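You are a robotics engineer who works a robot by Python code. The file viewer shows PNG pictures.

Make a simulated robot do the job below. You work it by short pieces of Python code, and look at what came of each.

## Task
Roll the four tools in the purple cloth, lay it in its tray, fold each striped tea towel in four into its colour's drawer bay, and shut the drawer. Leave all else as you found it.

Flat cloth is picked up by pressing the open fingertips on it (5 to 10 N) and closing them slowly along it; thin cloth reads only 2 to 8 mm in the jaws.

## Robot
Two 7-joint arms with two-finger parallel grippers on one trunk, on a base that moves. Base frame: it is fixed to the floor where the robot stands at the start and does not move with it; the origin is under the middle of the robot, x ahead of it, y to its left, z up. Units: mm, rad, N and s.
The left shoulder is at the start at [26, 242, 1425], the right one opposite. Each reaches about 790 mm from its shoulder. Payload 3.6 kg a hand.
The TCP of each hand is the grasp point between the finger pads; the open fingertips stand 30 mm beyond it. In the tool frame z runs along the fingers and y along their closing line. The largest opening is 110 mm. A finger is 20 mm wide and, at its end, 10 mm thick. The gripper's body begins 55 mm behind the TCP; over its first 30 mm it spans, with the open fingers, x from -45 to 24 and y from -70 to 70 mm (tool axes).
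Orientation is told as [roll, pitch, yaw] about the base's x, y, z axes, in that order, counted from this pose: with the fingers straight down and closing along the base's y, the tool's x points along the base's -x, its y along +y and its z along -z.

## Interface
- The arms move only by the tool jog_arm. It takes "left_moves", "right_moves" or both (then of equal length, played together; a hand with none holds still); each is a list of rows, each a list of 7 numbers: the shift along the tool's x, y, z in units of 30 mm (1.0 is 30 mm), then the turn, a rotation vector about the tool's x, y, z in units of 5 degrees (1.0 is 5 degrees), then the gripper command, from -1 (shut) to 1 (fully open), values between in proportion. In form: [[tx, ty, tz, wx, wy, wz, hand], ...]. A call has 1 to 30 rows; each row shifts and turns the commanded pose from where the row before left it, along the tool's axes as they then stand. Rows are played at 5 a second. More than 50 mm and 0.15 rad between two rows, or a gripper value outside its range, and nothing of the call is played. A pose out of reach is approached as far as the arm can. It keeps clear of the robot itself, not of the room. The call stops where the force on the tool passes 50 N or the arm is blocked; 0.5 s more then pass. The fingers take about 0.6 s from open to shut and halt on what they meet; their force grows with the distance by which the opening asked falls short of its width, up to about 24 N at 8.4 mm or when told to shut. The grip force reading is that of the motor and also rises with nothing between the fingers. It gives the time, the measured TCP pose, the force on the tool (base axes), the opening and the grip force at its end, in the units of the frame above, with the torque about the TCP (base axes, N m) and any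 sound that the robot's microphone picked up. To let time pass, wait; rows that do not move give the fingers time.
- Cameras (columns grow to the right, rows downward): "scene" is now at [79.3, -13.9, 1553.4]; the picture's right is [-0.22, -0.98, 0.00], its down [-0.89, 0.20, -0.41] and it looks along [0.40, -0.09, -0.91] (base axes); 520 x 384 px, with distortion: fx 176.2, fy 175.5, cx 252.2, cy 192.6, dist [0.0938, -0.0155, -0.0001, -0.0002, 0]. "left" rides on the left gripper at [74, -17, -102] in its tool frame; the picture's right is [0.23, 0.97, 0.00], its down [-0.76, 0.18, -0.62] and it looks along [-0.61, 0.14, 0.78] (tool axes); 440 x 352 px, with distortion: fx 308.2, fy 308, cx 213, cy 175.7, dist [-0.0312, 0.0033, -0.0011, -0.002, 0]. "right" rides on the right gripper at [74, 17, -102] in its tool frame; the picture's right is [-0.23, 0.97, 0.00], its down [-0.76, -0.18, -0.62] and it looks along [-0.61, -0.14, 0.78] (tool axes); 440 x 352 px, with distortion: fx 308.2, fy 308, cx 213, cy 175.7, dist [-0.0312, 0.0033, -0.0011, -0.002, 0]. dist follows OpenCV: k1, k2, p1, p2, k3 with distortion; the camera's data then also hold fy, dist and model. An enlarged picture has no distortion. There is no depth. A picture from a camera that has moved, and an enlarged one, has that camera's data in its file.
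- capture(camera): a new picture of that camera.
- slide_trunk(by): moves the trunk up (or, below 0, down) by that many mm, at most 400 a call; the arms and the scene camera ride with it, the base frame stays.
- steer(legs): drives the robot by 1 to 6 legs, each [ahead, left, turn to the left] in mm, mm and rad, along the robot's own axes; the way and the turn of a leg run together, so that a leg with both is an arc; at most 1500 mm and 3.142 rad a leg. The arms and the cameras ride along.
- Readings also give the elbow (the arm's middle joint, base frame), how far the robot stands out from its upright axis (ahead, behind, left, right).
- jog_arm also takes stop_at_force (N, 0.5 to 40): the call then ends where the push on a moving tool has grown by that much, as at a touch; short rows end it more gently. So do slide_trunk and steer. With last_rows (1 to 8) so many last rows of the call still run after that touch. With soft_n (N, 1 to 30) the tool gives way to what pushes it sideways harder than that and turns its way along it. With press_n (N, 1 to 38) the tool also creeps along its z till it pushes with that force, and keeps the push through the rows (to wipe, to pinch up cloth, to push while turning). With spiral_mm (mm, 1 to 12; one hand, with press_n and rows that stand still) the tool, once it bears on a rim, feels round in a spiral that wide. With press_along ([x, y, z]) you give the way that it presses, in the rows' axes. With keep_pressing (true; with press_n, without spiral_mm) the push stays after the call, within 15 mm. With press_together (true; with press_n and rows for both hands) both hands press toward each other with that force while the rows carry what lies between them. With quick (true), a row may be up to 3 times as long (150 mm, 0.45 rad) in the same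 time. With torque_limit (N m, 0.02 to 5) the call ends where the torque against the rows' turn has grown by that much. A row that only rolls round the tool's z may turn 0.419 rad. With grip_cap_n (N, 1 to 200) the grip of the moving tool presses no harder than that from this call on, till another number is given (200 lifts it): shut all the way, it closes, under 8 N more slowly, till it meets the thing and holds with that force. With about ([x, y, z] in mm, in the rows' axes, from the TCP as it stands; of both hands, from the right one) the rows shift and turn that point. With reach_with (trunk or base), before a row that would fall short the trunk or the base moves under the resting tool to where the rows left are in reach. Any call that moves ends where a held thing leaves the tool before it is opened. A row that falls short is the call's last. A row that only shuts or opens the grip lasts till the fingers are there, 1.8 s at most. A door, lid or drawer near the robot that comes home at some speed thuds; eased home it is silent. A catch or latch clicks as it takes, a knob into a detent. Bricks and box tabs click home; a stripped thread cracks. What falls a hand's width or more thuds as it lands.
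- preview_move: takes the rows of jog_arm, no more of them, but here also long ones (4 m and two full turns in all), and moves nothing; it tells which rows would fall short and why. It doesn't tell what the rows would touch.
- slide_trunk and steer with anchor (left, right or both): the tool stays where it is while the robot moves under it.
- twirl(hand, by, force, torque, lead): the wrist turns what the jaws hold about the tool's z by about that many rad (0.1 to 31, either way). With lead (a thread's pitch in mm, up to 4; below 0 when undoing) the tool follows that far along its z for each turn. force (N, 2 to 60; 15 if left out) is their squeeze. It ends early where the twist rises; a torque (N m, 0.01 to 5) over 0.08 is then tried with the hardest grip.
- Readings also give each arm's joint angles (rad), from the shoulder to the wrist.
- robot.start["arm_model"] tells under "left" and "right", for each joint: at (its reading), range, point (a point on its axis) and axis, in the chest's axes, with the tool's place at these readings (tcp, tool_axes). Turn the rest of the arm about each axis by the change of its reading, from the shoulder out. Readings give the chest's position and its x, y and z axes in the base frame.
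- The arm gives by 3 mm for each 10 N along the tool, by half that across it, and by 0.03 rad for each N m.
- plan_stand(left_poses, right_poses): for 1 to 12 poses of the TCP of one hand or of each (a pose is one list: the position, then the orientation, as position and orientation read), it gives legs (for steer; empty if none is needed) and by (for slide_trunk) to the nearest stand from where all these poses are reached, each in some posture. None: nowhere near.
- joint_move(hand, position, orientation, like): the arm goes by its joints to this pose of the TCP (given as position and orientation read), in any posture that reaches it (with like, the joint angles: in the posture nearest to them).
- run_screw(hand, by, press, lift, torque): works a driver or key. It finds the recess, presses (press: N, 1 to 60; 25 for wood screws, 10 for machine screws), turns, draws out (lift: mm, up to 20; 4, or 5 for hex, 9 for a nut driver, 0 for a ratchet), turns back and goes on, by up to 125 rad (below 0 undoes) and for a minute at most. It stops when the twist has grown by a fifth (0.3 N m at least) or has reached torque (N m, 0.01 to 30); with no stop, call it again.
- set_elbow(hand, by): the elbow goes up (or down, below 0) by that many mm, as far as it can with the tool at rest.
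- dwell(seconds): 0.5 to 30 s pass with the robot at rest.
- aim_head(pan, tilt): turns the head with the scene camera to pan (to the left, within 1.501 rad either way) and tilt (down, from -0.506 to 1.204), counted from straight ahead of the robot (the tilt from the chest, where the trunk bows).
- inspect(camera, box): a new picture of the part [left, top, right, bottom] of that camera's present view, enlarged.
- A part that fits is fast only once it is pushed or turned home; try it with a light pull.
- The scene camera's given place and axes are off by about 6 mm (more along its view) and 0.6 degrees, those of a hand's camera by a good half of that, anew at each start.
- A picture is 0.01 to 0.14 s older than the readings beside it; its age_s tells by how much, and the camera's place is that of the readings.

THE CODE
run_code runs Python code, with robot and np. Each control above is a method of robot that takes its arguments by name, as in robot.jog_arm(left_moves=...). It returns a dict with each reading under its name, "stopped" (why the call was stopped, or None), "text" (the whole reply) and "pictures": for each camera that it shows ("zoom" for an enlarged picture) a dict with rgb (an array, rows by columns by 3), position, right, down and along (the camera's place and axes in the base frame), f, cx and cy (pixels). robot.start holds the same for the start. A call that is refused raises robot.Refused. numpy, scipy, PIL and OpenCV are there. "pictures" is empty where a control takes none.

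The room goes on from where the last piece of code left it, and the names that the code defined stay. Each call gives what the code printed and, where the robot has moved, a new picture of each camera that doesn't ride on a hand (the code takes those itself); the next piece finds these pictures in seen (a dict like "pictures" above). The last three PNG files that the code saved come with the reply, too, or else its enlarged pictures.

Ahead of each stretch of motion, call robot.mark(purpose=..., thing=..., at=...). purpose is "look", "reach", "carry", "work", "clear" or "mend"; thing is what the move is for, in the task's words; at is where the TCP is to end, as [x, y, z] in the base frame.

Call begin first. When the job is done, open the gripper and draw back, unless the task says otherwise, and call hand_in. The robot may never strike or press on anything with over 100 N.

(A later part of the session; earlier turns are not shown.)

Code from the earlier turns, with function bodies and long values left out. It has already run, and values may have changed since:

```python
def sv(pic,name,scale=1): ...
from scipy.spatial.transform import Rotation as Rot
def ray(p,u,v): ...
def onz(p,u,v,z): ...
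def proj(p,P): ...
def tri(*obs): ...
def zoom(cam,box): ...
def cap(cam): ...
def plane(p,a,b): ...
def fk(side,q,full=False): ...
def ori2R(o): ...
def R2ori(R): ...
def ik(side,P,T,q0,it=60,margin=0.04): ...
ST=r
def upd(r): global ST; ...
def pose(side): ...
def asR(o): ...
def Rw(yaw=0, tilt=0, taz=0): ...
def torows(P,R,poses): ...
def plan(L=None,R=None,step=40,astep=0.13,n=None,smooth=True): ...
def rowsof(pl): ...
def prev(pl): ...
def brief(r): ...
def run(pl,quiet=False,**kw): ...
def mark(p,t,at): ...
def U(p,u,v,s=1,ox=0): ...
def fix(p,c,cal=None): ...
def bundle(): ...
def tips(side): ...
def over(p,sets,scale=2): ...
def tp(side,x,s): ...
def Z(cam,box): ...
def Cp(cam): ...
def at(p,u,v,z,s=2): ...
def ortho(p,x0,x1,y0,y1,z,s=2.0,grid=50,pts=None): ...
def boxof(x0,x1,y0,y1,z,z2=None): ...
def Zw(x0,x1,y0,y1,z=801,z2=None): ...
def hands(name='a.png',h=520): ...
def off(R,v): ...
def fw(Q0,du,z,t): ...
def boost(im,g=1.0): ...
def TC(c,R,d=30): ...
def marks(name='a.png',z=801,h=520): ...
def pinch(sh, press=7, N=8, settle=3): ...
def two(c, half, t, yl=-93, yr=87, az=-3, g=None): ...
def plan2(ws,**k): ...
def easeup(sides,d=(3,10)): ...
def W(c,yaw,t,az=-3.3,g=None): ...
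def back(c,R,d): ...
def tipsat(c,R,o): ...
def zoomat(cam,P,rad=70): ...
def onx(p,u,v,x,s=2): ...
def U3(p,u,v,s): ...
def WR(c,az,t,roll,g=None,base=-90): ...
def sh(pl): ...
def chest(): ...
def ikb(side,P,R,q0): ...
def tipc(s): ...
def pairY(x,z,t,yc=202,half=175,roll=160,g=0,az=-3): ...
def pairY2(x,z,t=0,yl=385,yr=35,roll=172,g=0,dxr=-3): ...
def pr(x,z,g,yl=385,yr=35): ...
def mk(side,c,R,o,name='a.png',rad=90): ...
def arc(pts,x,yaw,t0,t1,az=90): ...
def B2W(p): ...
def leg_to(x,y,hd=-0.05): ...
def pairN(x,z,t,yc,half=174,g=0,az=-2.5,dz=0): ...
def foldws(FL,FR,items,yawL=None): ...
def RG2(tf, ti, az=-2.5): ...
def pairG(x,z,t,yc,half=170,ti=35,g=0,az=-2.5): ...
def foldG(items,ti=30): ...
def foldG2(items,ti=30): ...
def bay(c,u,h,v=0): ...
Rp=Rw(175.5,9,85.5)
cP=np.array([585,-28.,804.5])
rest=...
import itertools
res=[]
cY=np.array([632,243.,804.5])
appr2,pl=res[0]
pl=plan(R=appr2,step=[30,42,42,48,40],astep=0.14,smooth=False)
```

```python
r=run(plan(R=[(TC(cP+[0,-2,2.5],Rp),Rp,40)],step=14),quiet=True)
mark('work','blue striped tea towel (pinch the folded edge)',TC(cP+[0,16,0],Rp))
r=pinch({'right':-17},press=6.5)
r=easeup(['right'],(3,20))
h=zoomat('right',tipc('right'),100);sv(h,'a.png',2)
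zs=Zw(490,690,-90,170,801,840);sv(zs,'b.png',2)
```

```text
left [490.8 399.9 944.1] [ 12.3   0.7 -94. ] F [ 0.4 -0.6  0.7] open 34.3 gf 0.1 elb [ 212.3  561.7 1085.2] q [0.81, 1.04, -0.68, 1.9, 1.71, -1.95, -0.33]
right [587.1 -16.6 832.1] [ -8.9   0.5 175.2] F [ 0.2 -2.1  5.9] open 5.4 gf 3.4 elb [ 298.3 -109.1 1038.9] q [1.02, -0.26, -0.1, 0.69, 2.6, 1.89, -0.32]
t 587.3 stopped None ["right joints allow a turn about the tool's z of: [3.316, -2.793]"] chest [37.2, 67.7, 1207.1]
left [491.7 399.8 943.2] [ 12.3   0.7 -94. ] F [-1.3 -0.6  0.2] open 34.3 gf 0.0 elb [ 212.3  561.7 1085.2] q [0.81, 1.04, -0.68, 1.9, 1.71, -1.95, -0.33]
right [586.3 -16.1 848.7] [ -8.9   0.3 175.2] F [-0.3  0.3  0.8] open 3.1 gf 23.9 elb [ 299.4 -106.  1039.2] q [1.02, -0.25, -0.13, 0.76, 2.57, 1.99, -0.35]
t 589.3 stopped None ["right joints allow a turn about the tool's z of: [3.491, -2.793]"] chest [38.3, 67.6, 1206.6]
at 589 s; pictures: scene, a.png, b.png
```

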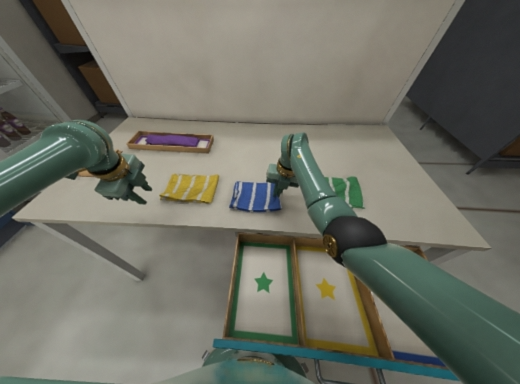

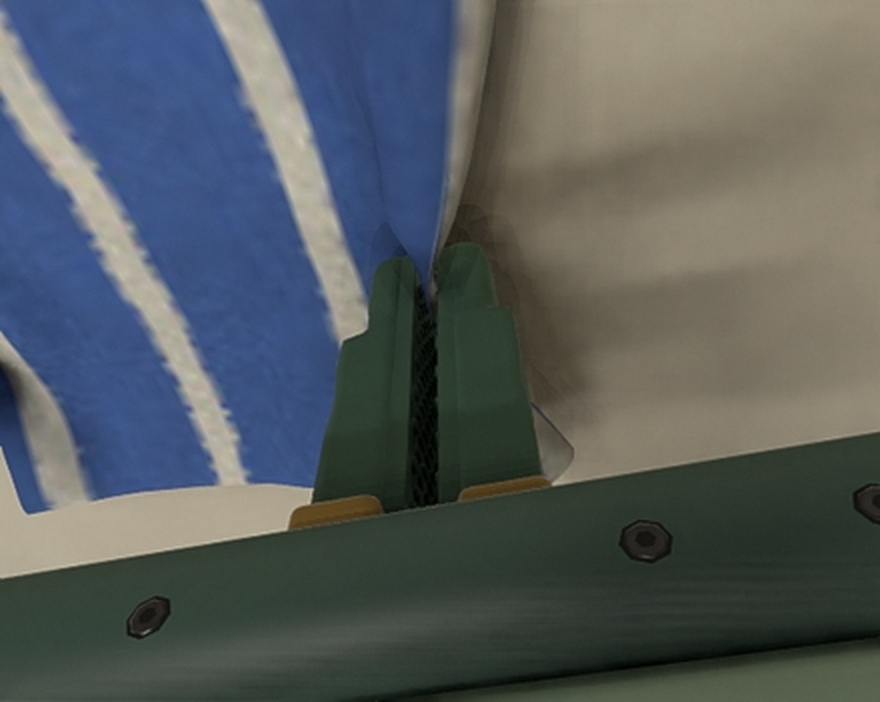

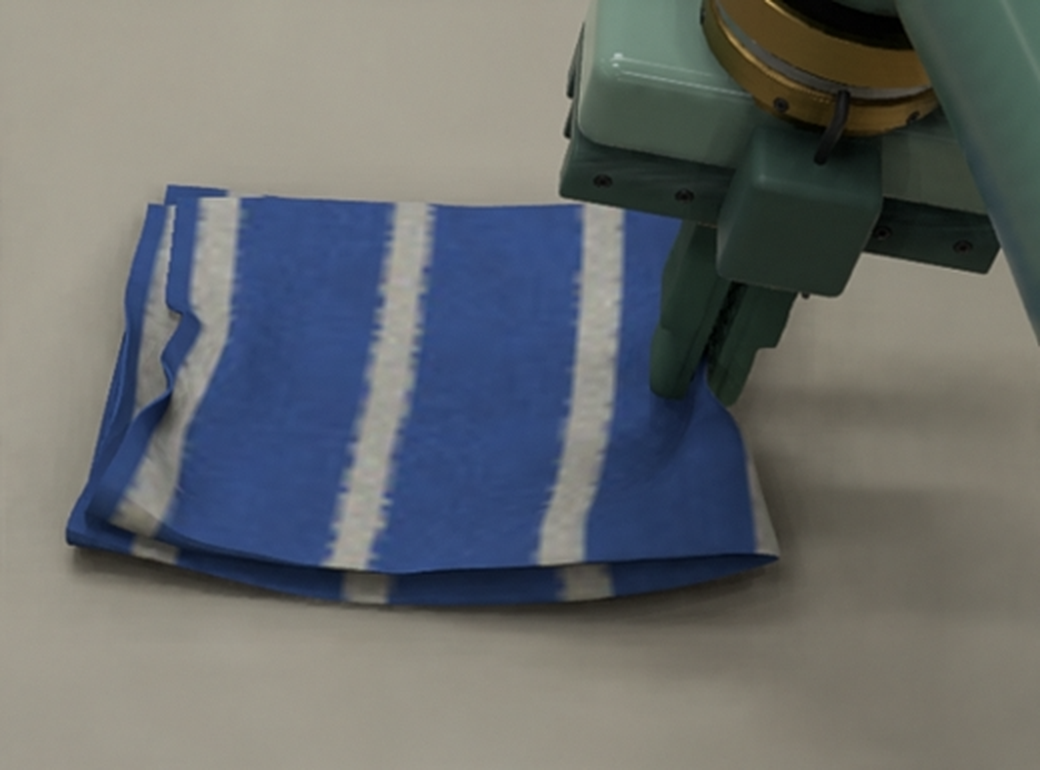

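```python
ws=[W((584,5,900),175,6,60,0),W((565,15,1000),170,12,10,0),W((470,-130,1005),135,14,0,0),W(bay('blue',95,290,60),97,12,-3,0),W(bay('blue',95,255),87,10,-3,0)]
pl=plan(R=ws,step=[25,28,30,30,16],astep=0.1);n_,tx=sh(pl);print(n_,tx)
if 'every' in tx:
    mark('carry','blue striped tea towel (to the blue bay)',TC(bay('blue',-78,22),Rw(87)))
    r=run(pl)
    zs=Zw(330,460,-480,-270,700,940);sv(zs,'a.png',2)
    rr=Cp('right');sv(rr,'b.png',2)
```

```text
27 every row is in reach
left [491.7 399.6 943.3] [ 12.3   0.7 -94. ] F [-0.2  0.3  0.8] open 34.3 gf 0.1 elb [ 212.3  561.7 1085.2] q [0.81, 1.04, -0.68, 1.9, 1.71, -1.95, -0.33]
right [ 390.  -376.9  961.3] [-9.6  0.  87.1] F [0.3 0.  0.4] open 3.1 gf 24.0 elb [ 112.2 -399.6  997.9] q [0.38, 0.78, 0.12, 1.99, 2.83, 2.73, 0.62]
t 595.2 stopped None ["right joints allow a turn about the tool's z of: [2.443, -3.665]"] chest [38.4, 67.4, 1206.2]
at 596 s; pictures: scene, a.png, b.png
```

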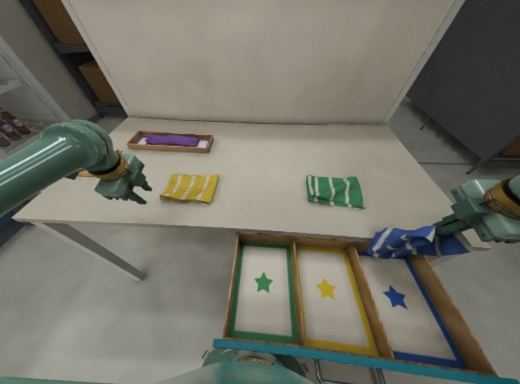

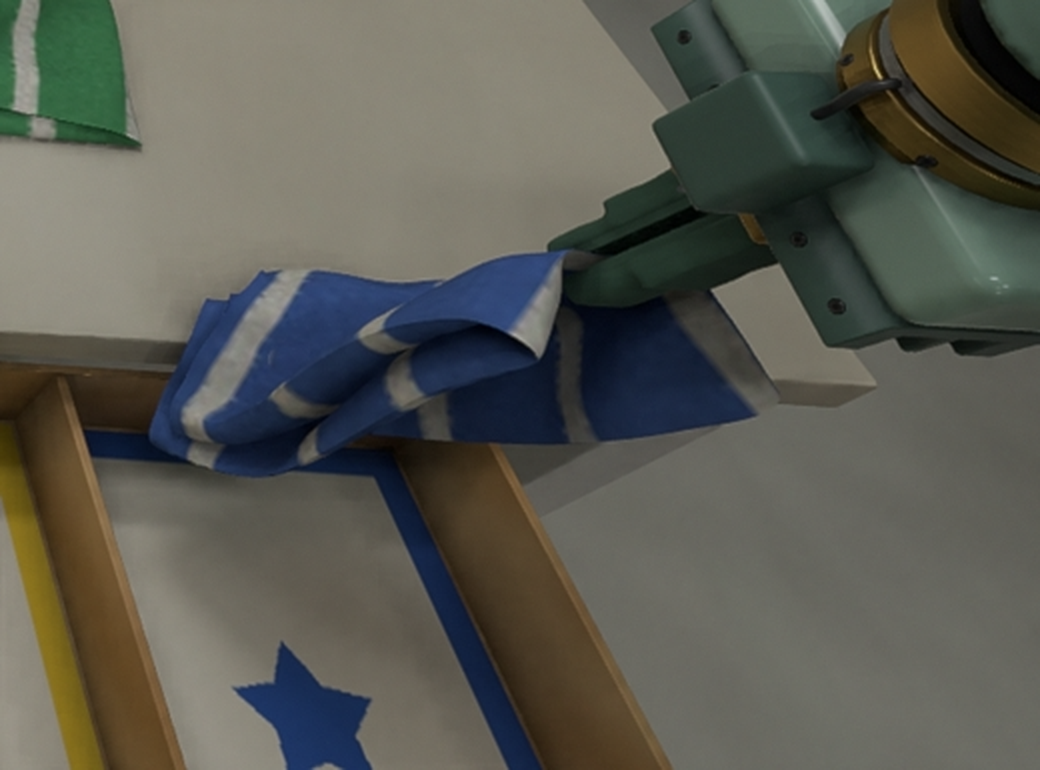

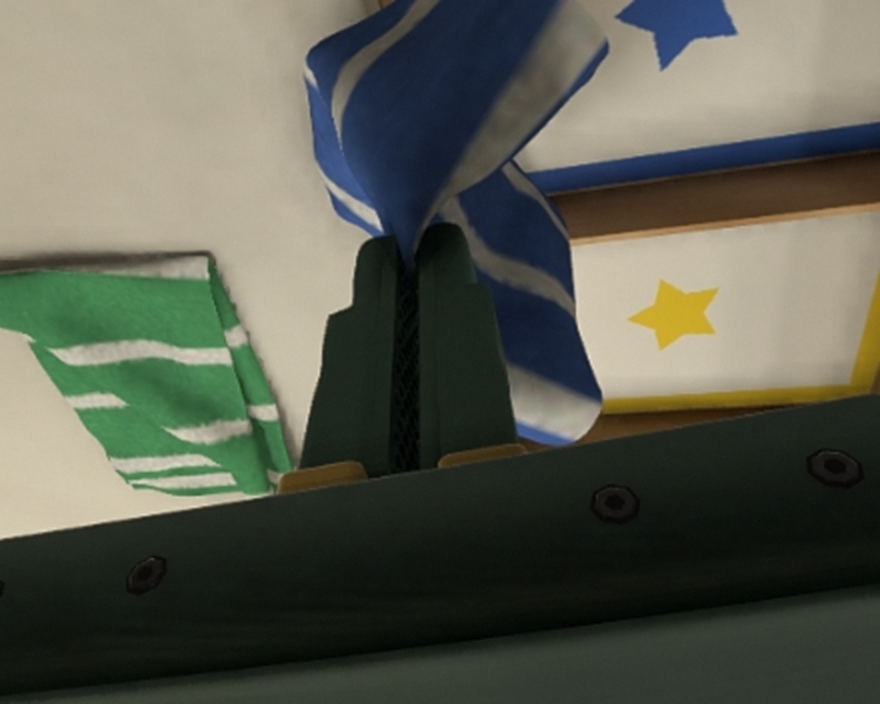

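```python
A_=[W(bay('blue',-20,262),87,10,-3,0),W(bay('blue',-88,235),87,12,-3,0),W(bay('blue',-92,200),87,14,-3,0),W(bay('blue',-50,165),87,16,-3,0),W(bay('blue',30,80),87,22,-3,0),W(bay('blue',75,26),87,26,-3,0),W(bay('blue',88,22),87,28,-3,10),W(bay('blue',50,120),87,26,-3,14)]
print('away',sh(plan(R=A_,step=25,astep=0.12)))
B_=[W(bay('blue',50,270),177,8,-3,0),W(bay('blue',75,250),267,6,-3,0),W(bay('blue',88,200),267,5,-3,0),W(bay('blue',50,165),267,4,-3,0),W(bay('blue',-30,80),267,2,-3,0),W(bay('blue',-78,24),267,0,-3,0),W(bay('blue',-96,21),267,0,-3,10),W(bay('blue',-80,130),267,0,-3,14)]
print('turn',sh(plan(R=B_,step=25,astep=0.14)))
```

```text
away (27, "right hand would fall short: row 22 (row 22: the arm would meet the robot's body; short by 5.0 mm and 0.017 rad; other posture ok)")
turn (44, 'every row is in reach')
at 596 s; pictures: scene
```

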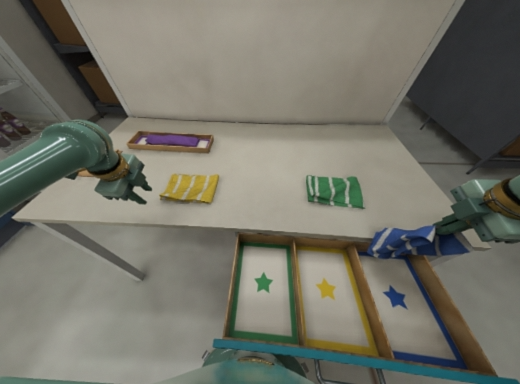

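```python
pl=plan(R=[W(bay('blue',45,268),150,8,-3,0),W(bay('blue',50,268),215,7,-3,0),W(bay('blue',70,245),267,6,-3,0)],step=25,astep=0.145)
n_,tx=sh(pl);print(n_,tx)
if 'every' in tx:
    r=run(pl)
    r=upd(robot.dwell(seconds=0.8))
    zs=Zw(300,460,-480,-270,690,930);sv(zs,'a.png',2)
    rr=Cp('right');sv(rr,'b.png',2)
```

```text
23 every row is in reach
left [491.6 399.6 943.2] [ 12.3   0.7 -94. ] F [-0.1 -0.6 -0.4] open 34.3 gf 0.0 elb [ 212.3  561.7 1085.2] q [0.81, 1.04, -0.68, 1.9, 1.71, -1.95, -0.33]
right [ 363.7 -373.9  952.4] [  6.4   0.4 -92.8] F [-0.3  1.  -0.3] open 3.1 gf 23.9 elb [  91.2 -409.6 1000.7] q [0.29, 0.82, 0.15, 2.04, 2.88, 2.75, -2.5]
t 600.6 stopped None ["right joints allow a turn about the tool's z of: [5.585, -0.349]"] chest [38.3, 67.4, 1206.2]
at 603 s; pictures: scene, a.png, b.png
```

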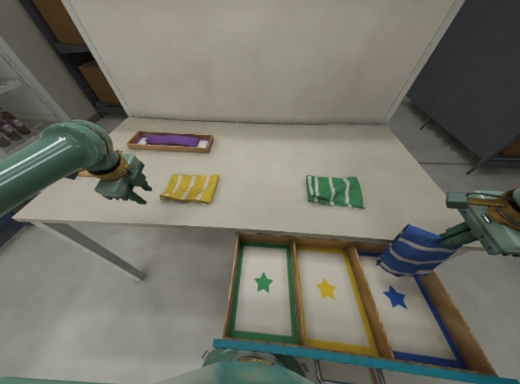

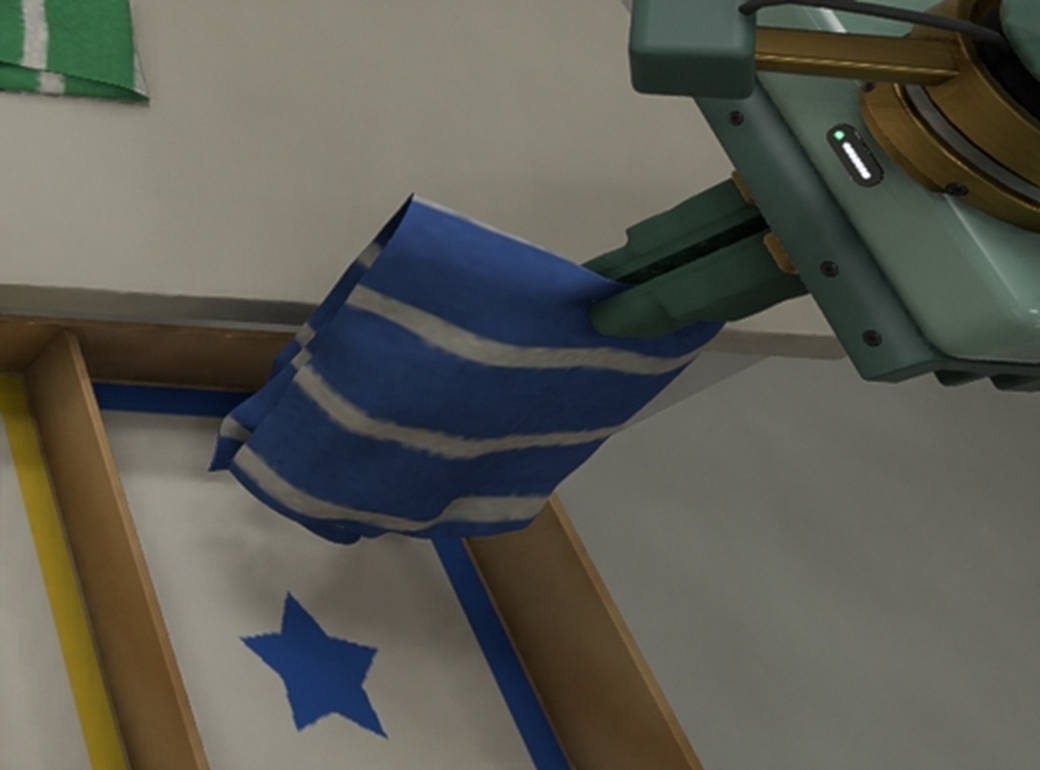

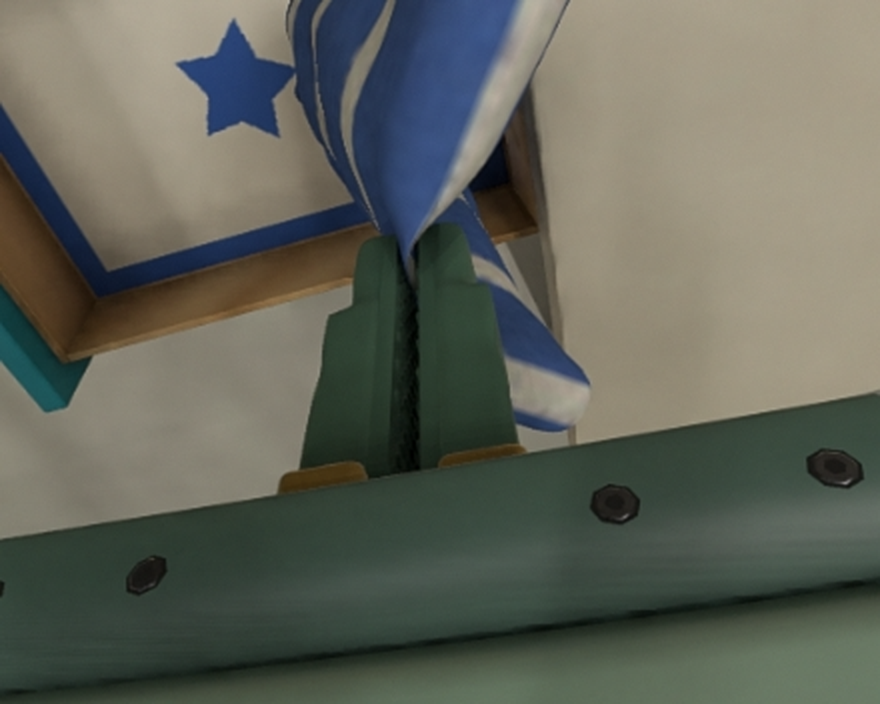

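```python
print(at(zs,215,468,748),at(zs,530,528,748),at(zs,345,543,742))
ws=[W(bay('blue',104,212),267,5,-3,0),W(bay('blue',100,195),267,5,-3,0),W(bay('blue',62,165),267,4,-3,0),W(bay('blue',-22,90),267,2,-3,0),W(bay('blue',-68,42),267,0,-3,0)]
pl=plan(R=ws,step=[18,18,24,24,18]);n_,tx=sh(pl);print(n_,tx)
if 'every' in tx:
    r=run(pl)
    zs=Zw(150,450,-480,-270,677,740);sv(zs,'a.png',2)
    rr=Cp('right');sv(rr,'b.png',2)
```

```text
[ 367.4 -316.7  748. ] [ 342.7 -450.6  748. ] [ 336.1 -366.4  742. ]
15 every row is in reach
left [491.4 399.7 943.3] [ 12.3   0.7 -94. ] F [-0.9 -0.7  0.5] open 34.3 gf 0.0 elb [ 212.3  561.7 1085.2] q [0.81, 1.04, -0.68, 1.9, 1.71, -1.95, -0.33]
right [ 231.3 -368.8  749.6] [  0.   -0.1 -93. ] F [ 0.2 -0.2 -0.1] open 3.1 gf 23.9 elb [ -43.5 -272.1  919.5] q [-0.23, 0.3, 0.41, 1.98, 2.8, 2.15, -2.56]
t 606.1 stopped None ["right joints allow a turn about the tool's z of: [1.571, -0.524]"] chest [37.8, 67.6, 1207.0]
at 606 s; pictures: scene, a.png, b.png
```

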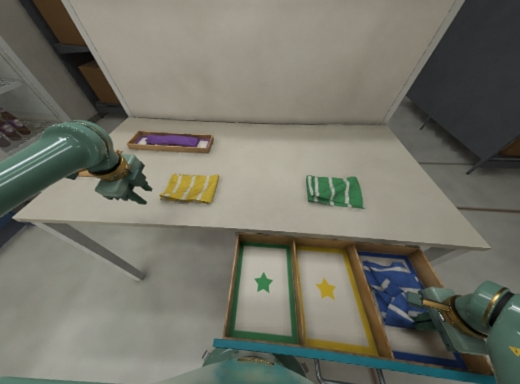

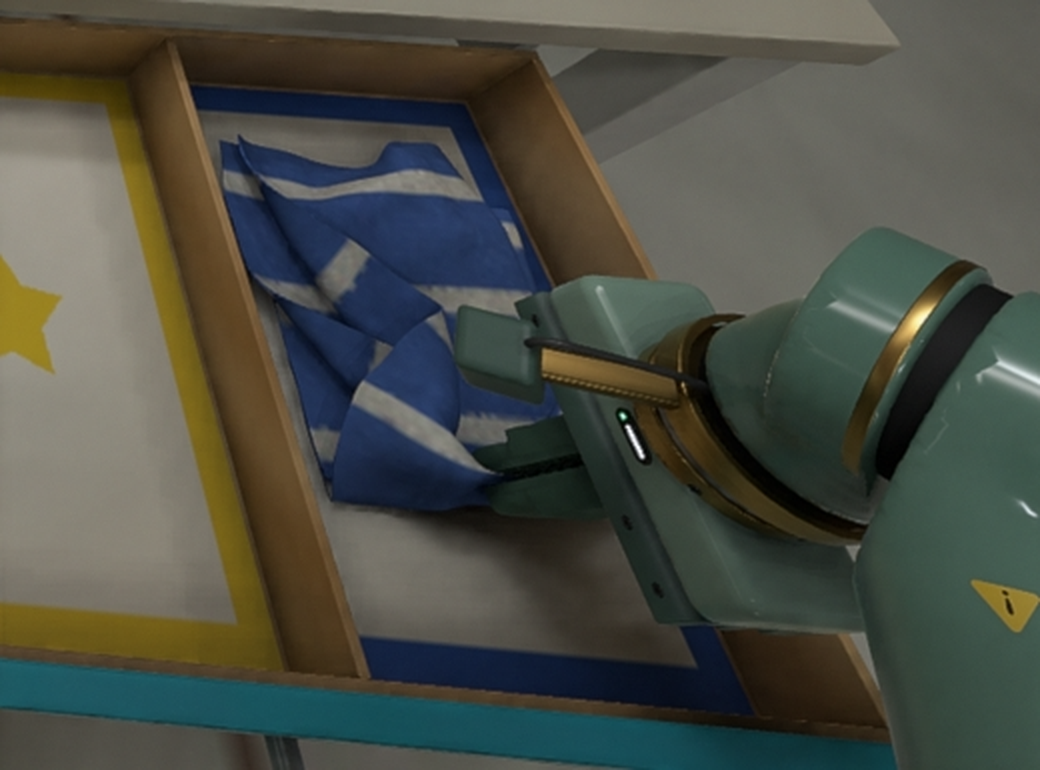

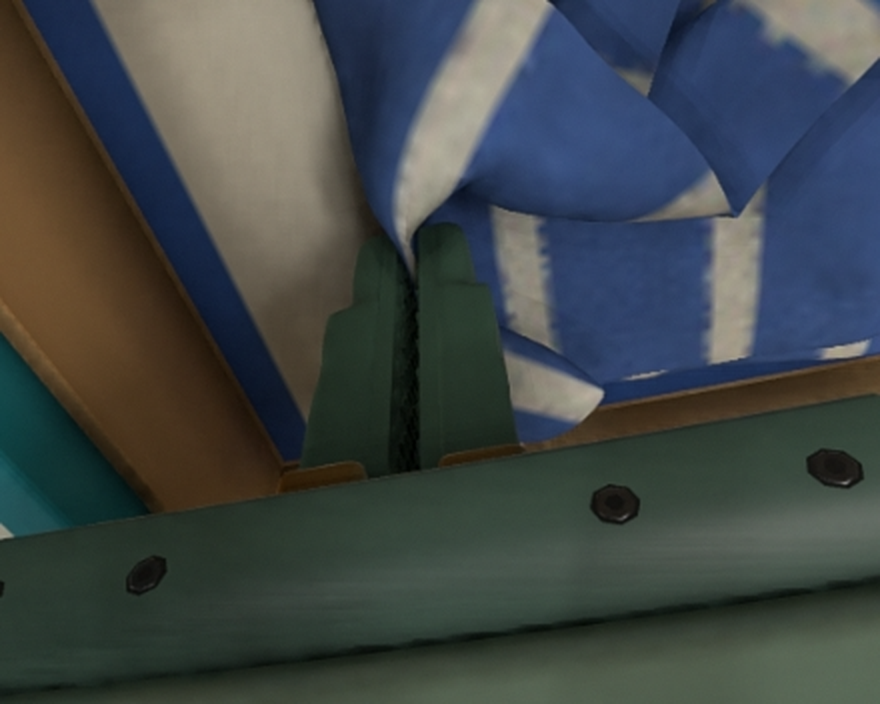

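```python
print(tri(U(zs,440,312,2),U(rr,735,215,2)))
ws=[W(bay('blue',-82,26),267,0,-3,0),W(bay('blue',-86,23),267,0,-3,8),W(bay('blue',-102,20),267,0,-3,12),W(bay('blue',-100,75),267,0,-3,12),W(bay('blue',-85,125,-30),262,4,-3,14)]
pl=plan(R=ws,step=[10,4,6,20,30],smooth=False);n_,tx=sh(pl);print(n_,tx)
if 'every' in tx:
    mark('clear','blue striped tea towel',pl['right'][-1][0])
    r=run(pl)
    zs=Zw(150,450,-480,-270,677,740);sv(zs,'a.png',2)
    rr=Cp('right');sv(rr,'b.png',2)
```

```text
(array([ 301.4, -369.1,  728.1]), [0.5, 0.5])
13 every row is in reach
left [491.5 399.6 943.2] [ 12.3   0.7 -94. ] F [-0.5  0.3 -1.3] open 34.3 gf 0.1 elb [ 212.3  561.7 1085.2] q [0.81, 1.04, -0.68, 1.9, 1.71, -1.95, -0.33]
right [ 209.4 -393.   833.4] [  4.    0.2 -97.9] F [0.6 0.  0. ] open 14.5 gf 0.0 elb [ -67.9 -305.3  942.8] q [-0.33, 0.39, 0.6, 2.21, 2.86, 2.39, -2.59]
t 609.5 stopped None ["right joints allow a turn about the tool's z of: [6.283, -0.349]"] chest [38.1, 67.5, 1206.5]
at 610 s; pictures: scene, a.png, b.png
```

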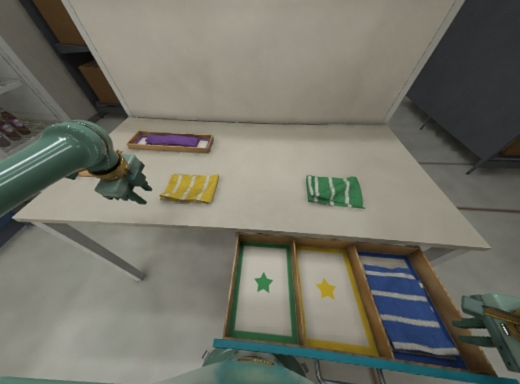

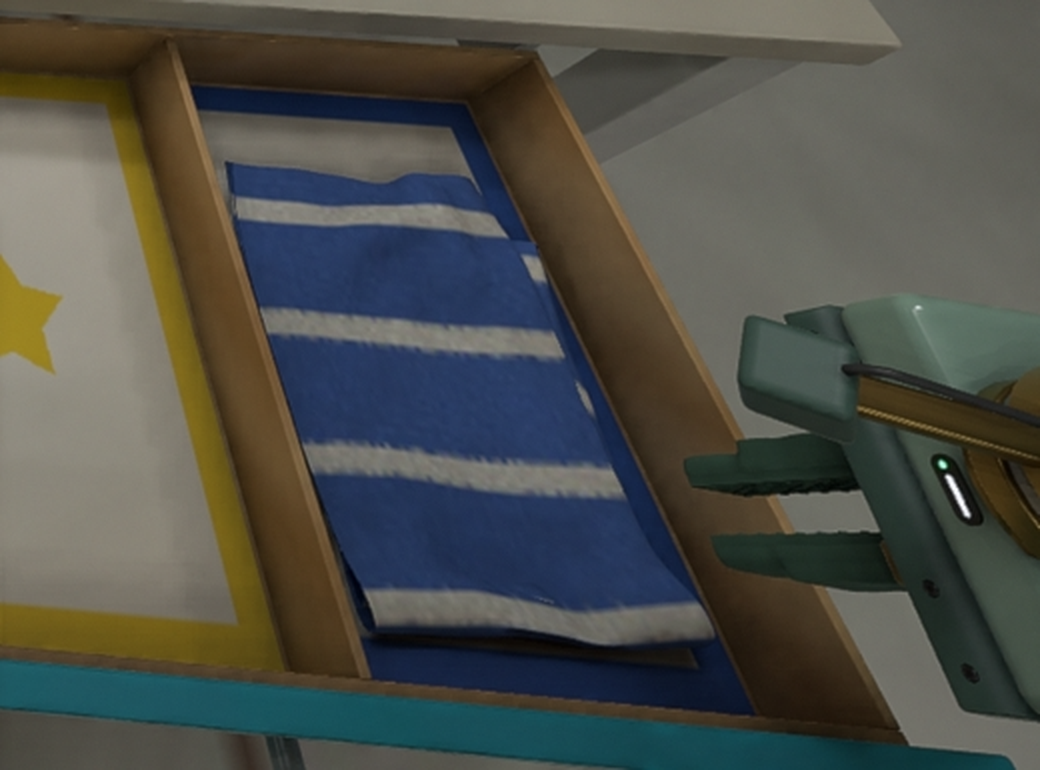

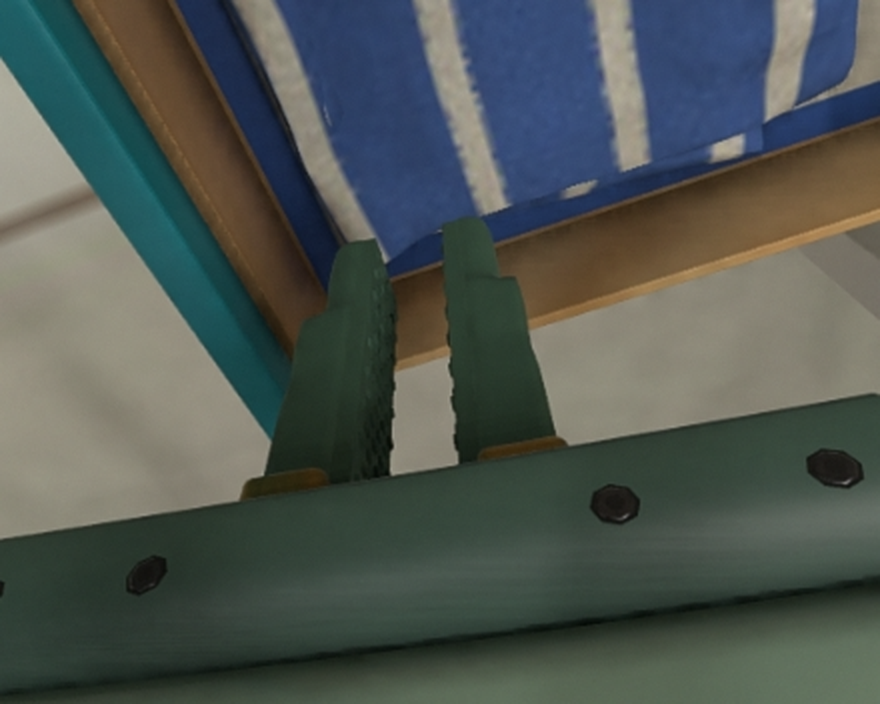

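```python
zbl=zs
RY=Rw(-183.5,9,86.5);cY=np.array([632,240.,804.5])
pl=plan(L=[W((570,310,890),-140,10,40,36),(TC(cY+[0,0,45],RY),RY,36)],R=[W((320,-370,865),225,10,-3,24),W((450,-300,900),185,12,-3,36)],step=35,astep=0.14)
n_,tx=sh(pl);print(n_,tx)
if 'every' in tx:
    mark('reach','yellow striped tea towel (folded edge)',TC(cY,RY))
    r=run(pl)
    h=mk('left',cY,RY,36)
    ortho(zbl,150,450,-490,-260,688,2.5).save('b.png')
```

```text
12 every row is in reach
left [629.7 235.6 880.7] [ -9.1  -0.1 176.4] F [-0.3  0.9 -1.1] open 35.4 gf 0.0 elb [ 359.8  320.3 1087.7] q [1.27, 0.16, -0.96, 0.72, 1.41, -2.0, -2.06]
right [ 445.4 -301.6  928.7] [   1.8   11.7 -174.6] F [-0.1 -0.4  1.2] open 36.6 gf 0.2 elb [ 167.9 -306.1  947.4] q [0.51, 0.41, 0.02, 1.92, 2.29, 2.88, -1.33]
t 612.5 stopped None ["left joints allow a turn about the tool's z of: [0.873, -5.236]", "right joints allow a turn about the tool's z of: [4.189, -2.094]"] chest [38.0, 67.5, 1206.6]
at 613 s; pictures: scene, a.png, b.png
```

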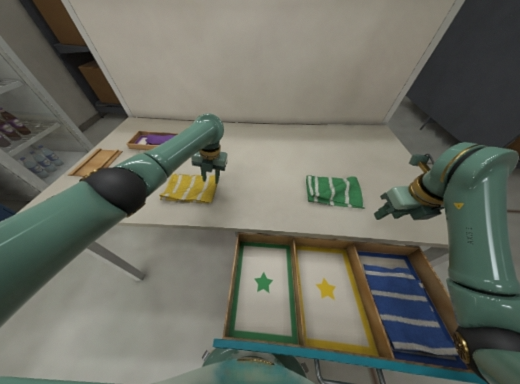

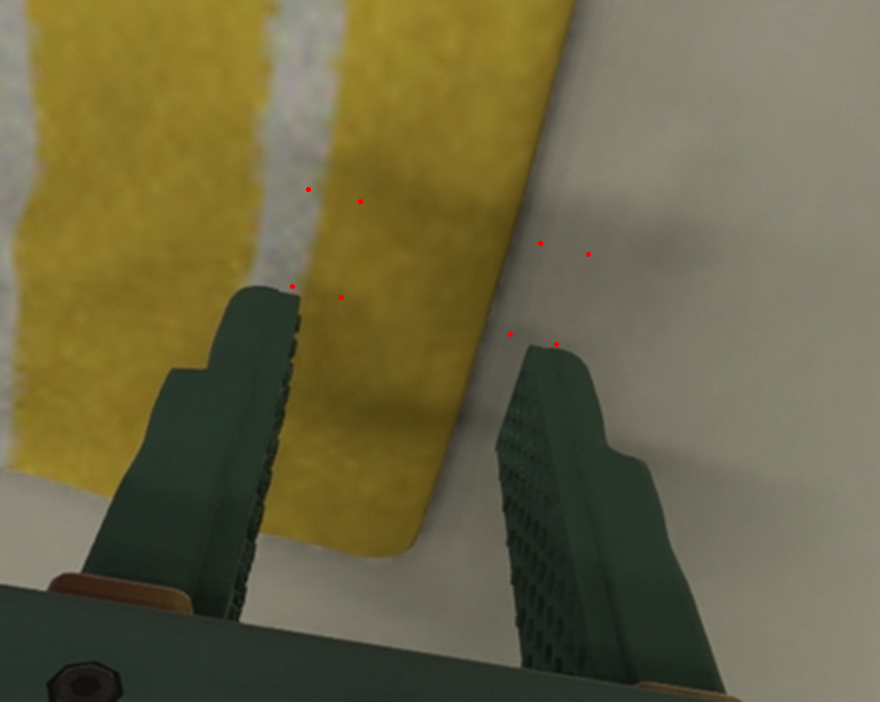

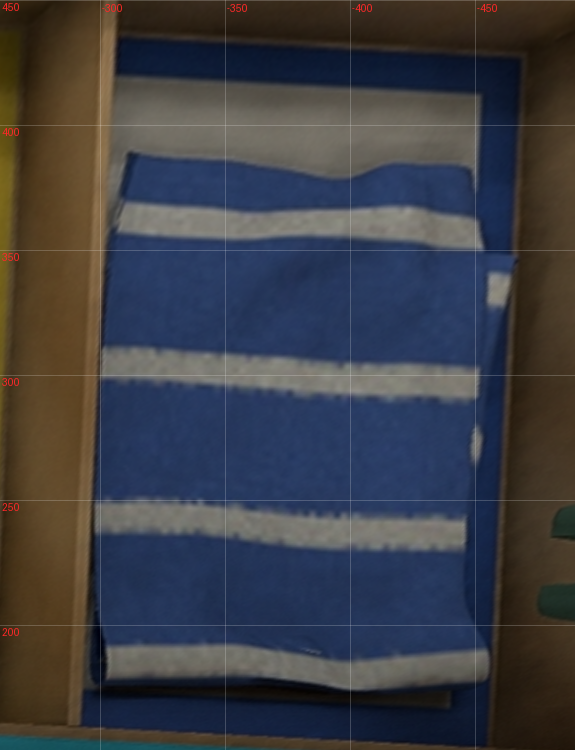

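```python
r=run(plan(L=[(TC(cY+[0,1.5,3],RY),RY,36)],step=14),quiet=True)
mark('work','yellow striped tea towel (pinch the folded edge)',TC(cY+[0,17,0],RY))
r=pinch({'left':-17},press=6.5)
r=easeup(['left'],(3,22))
h=zoomat('left',tipc('left'),100);sv(h,'a.png',2)
zs=Zw(540,730,190,450,801,840);sv(zs,'b.png',2)
```

```text
left [635.  252.  832.3] [ -8.8   0.2 176.6] F [-0.1 -0.4  5.7] open 9.0 gf 21.8 elb [ 358.8  301.1 1085. ] q [1.26, 0.11, -0.98, 0.49, 1.29, -1.75, -2.28]
right [ 445.5 -302.   928.2] [   1.9   11.7 -174.5] F [0.3 0.1 0. ] open 36.6 gf 0.0 elb [ 169.6 -307.3  946.1] q [0.51, 0.41, 0.02, 1.92, 2.29, 2.88, -1.33]
t 616.8 stopped None ["left joints allow a turn about the tool's z of: [0.698, -5.236]"] chest [37.1, 66.6, 1206.3]
left [635.  254.6 851.5] [ -8.7   0.1 176.6] F [0.2 1.1 0.1] open 6.1 gf 14.9 elb [ 361.4  313.4 1083.6] q [1.25, 0.15, -0.95, 0.6, 1.33, -1.85, -2.21]
right [ 445.9 -301.8  928.3] [   1.9   11.7 -174.5] F [-0.1 -0.6  0.2] open 36.6 gf 0.1 elb [ 169.6 -307.3  946.1] q [0.51, 0.41, 0.02, 1.92, 2.29, 2.88, -1.33]
t 618.9 stopped None ["left joints allow a turn about the tool's z of: [0.698, -5.236]"] chest [39.0, 67.1, 1206.1]
at 619 s; pictures: scene, a.png, b.png
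```

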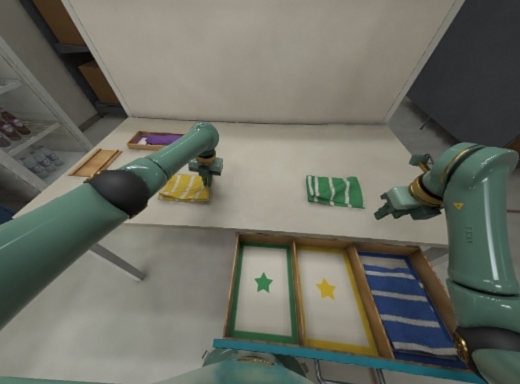

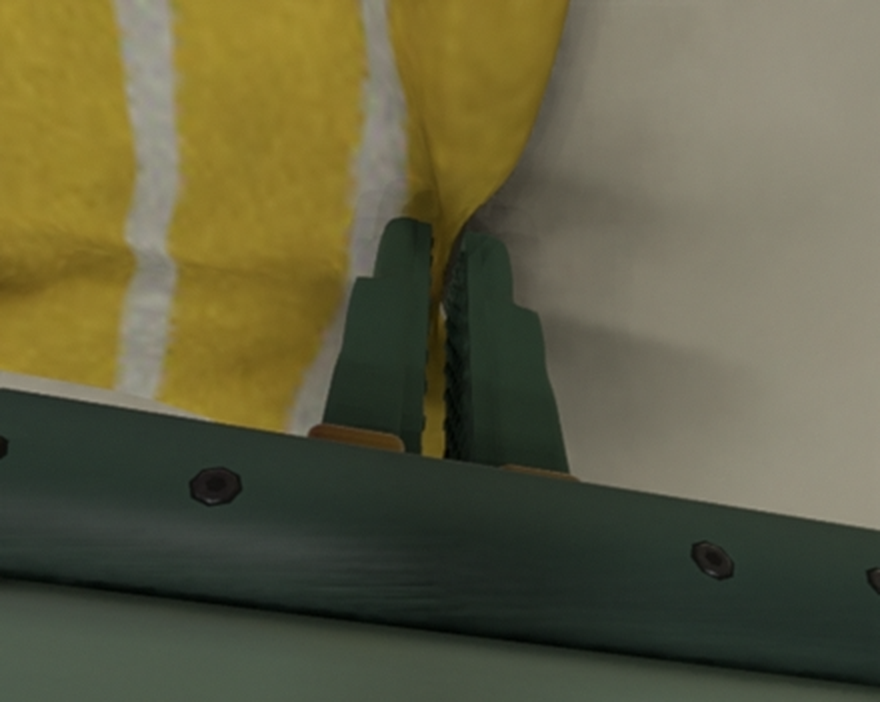

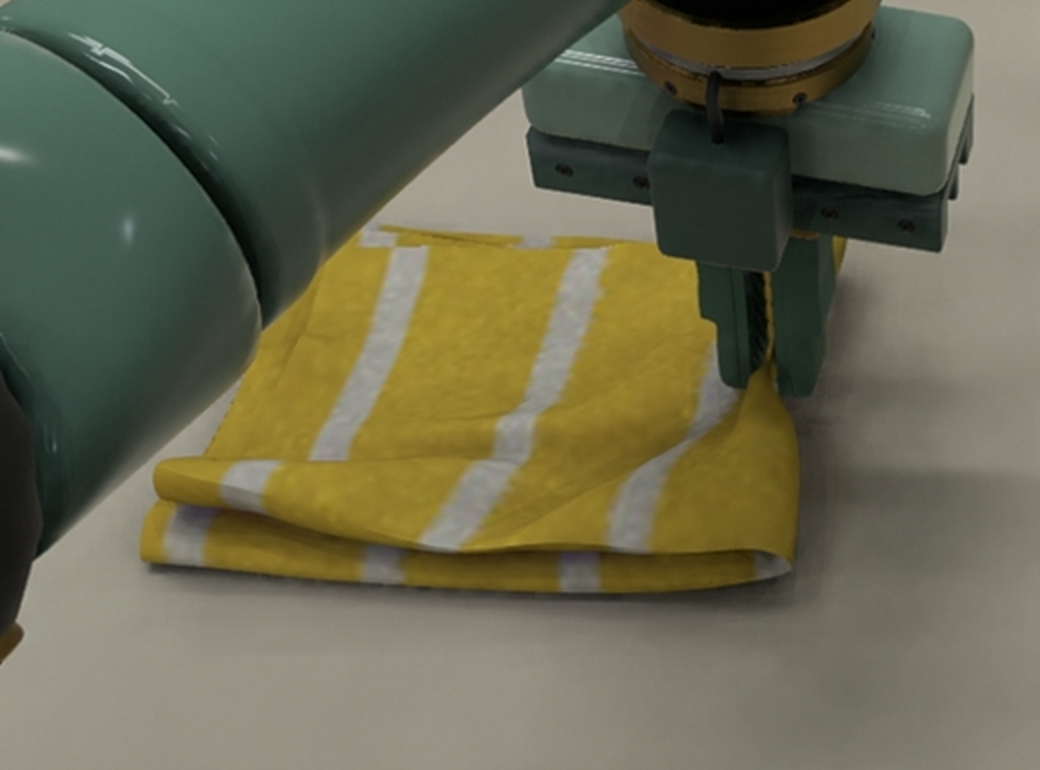

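```python
def emu(ws,bx,by):
    d=np.array([ST['robot x, y, heading'][0]-bx,ST['robot x, y, heading'][1]-by,0]);return [(w[0]+d,w[1],w[2]) for w in ws]
def layws(c,yaw):
    return [W(bay(c,60,265),yaw,10,-3,0),W(bay(c,104,212),yaw,6,-3,0),W(bay(c,62,165),yaw,4,-3,0),W(bay(c,-22,90),yaw,2,-3,0),W(bay(c,-82,26),yaw,0,-3,0),W(bay(c,-104,18),yaw,0,-3,12),W(bay(c,-100,125),yaw,0,-3,12)]
lift=[W((632,275,900),-180,7,60,0),W((600,270,1000),-165,12,10,0)]
for by in (-200,-250,-300):
    print('yellow',by,sh(plan(L=lift+emu(layws('yellow',-93),-42,by),step=50,astep=0.145))[1][:200])
for by in (-130,-170,-210,-250):
  for tf in (8,16):
    RGq=Rot.from_rotvec(np.array([0,-1,0])*np.radians(tf)).as_matrix()@Rw(172,9,82);cGq=np.array([619,-324,806.])
    print('green',by,tf,sh(plan(R=emu([(TC(cGq+[0,0,45],RGq),RGq,36),(TC(cGq+[0,17,-4],RGq),RGq,36)],-42,by),step=50,astep=0.145))[1][:120])
```

```text
yellow -200 every row is in reach
yellow -250 every row is in reach
yellow -300 every row is in reach
green -130 8 every row is in reach
green -130 16 every row is in reach
green -170 8 right hand would fall short: row 8 (row 8: the arm is stretched; short by 8.0 mm and 0.0 rad; the last pose is in reach 
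green -170 16 every row is in reach
green -210 8 right hand would fall short: row 9 (row 9: the arm is stretched; short by 22.0 mm and 0.0 rad; the last pose is in reach
green -210 16 every row is in reach
green -250 8 right hand would fall short: row 9, 10 (row 9: the arm is stretched; short by 18.0 mm and 0.0 rad; the last pose is in r
green -250 16 every row is in reach
at 619 s; pictures: scene
```

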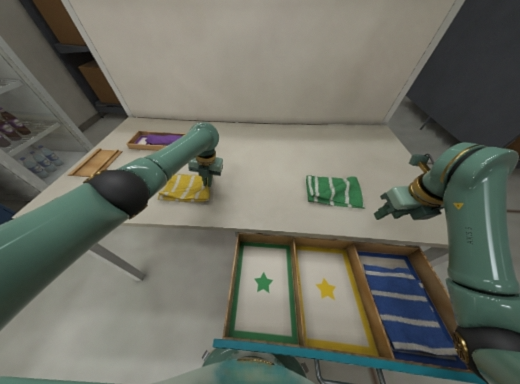

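```python
ws=[W((632,275,900),-180,7,60,0),W((605,280,1000),-168,12,10,0),W((490,180,1005),-130,14,0,0),W((385,84,960),-93,10,-3,0)]
pl=plan(L=ws,step=[25,28,30,30],astep=0.11);n_,tx=sh(pl);print(n_,tx)
if 'every' in tx:
    mark('carry','yellow striped tea towel (to the yellow bay)',TC(bay('yellow',-82,26),Rw(-93)))
    r=run(pl,quiet=True);print(r['left_opening'])
    r=upd(robot.steer(legs=[[-14,-252,0.004]]));brief(r);print(r['robot x, y, heading'],tipc('left'))
    zs=Zw(300,460,-280,-60,690,950);sv(zs,'a.png',2)
    zbl=Zw(150,450,-480,-270,677,740);sv(zbl,'b.png',2)
    l=Cp('left');sv(l,'c.png',2)
```

```text
21 every row is in reach
6.0
left [ 351.8 -159.8  988.2] [  9.9   0.3 -92.9] F [-0.1 -0.1 -0.3] open 6.0 gf 14.9 elb [ 342.9  129.4 1147.6] q [1.51, 0.36, -1.48, 2.08, 1.98, -2.12, 0.84]
right [ 421.6 -545.8  927.1] [   1.5   11.6 -174.5] F [0.3 0.2 0.5] open 36.6 gf 0.0 elb [ 146.4 -550.8  950.7] q [0.51, 0.41, 0.03, 1.91, 2.29, 2.88, -1.33]
t 626.0 stopped None [] chest [11.2, -179.2, 1206.1]
[-33.7, -176.4, -0.045] [ 357.  -159.9  958.6]
at 628 s; pictures: scene, a.png, b.png, c.png
```

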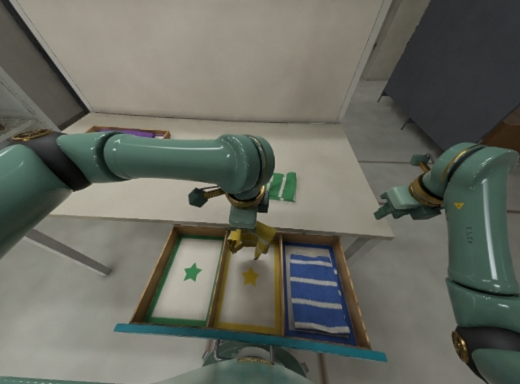

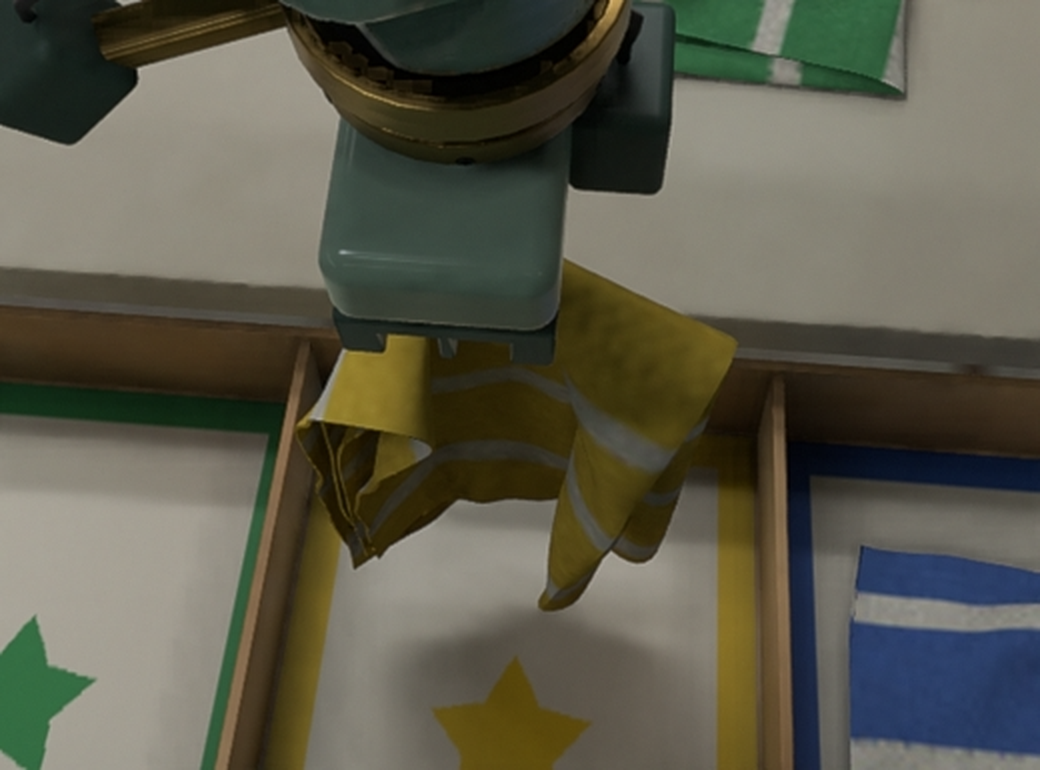

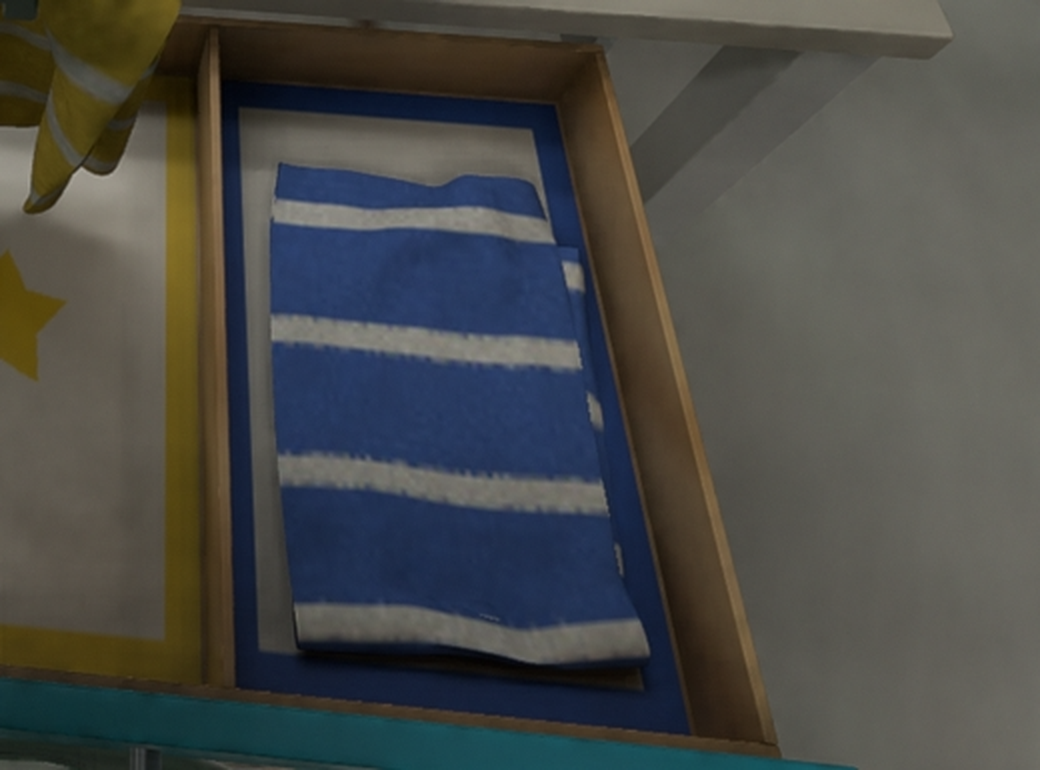

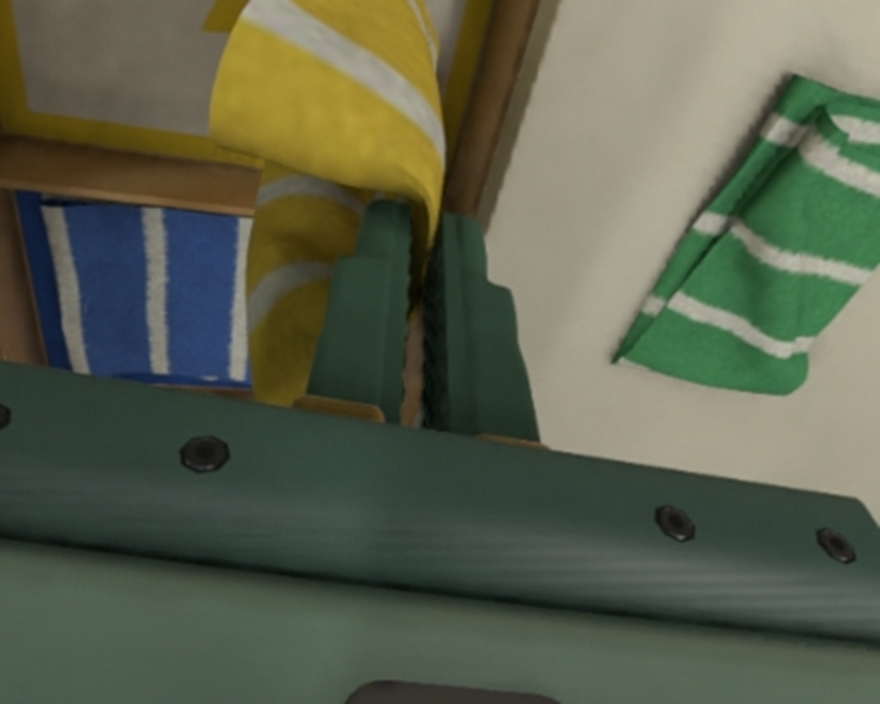

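```python
turn=[W(bay('yellow',45,275),-155,9,-3,0),W(bay('yellow',50,270),-220,8,-3,0),W(bay('yellow',68,248),-273,7,-3,0)]
print(sh(plan(L=turn+layws('yellow',-273)[1:],step=45,astep=0.145)))
print(sh(plan(L=turn+layws('yellow',-265)[1:],step=45,astep=0.145)))
```

```text
(36, 'every row is in reach')
(36, 'every row is in reach')
at 628 s; pictures: scene
```

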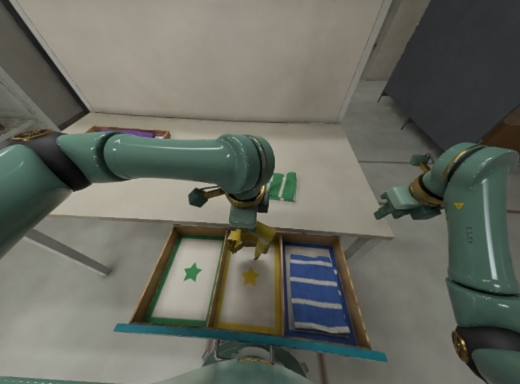

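```python
pl=plan(L=turn,step=25,astep=0.145)
r=run(pl)
r=upd(robot.dwell(seconds=0.8))
zs=Zw(300,460,-280,-60,690,950);sv(zs,'a.png',2)
l=Cp('left');sv(l,'b.png',2)
zb6=Zw(330,410,-340,-290,677,700);sv(zb6,'c.png',2)
```

```text
left [ 372.6 -171.2  954.3] [-6.9 -0.2 87.1] F [ 0.8 -0.1 -0.3] open 2.9 gf 24.2 elb [ 318.3  104.5 1061.8] q [1.19, 0.27, -1.23, 1.94, 1.97, -2.44, -2.31]
right [ 421.8 -545.6  928.3] [   1.5   11.6 -174.5] F [ 0.3  0.  -1.1] open 36.6 gf 0.1 elb [ 146.4 -550.8  950.7] q [0.51, 0.41, 0.03, 1.91, 2.29, 2.88, -1.32]
t 632.7 stopped None ["left joints allow a turn about the tool's z of: [0.873, -5.585]"] chest [11.9, -178.3, 1207.8]
at 635 s; pictures: scene, a.png, b.png, c.png
```

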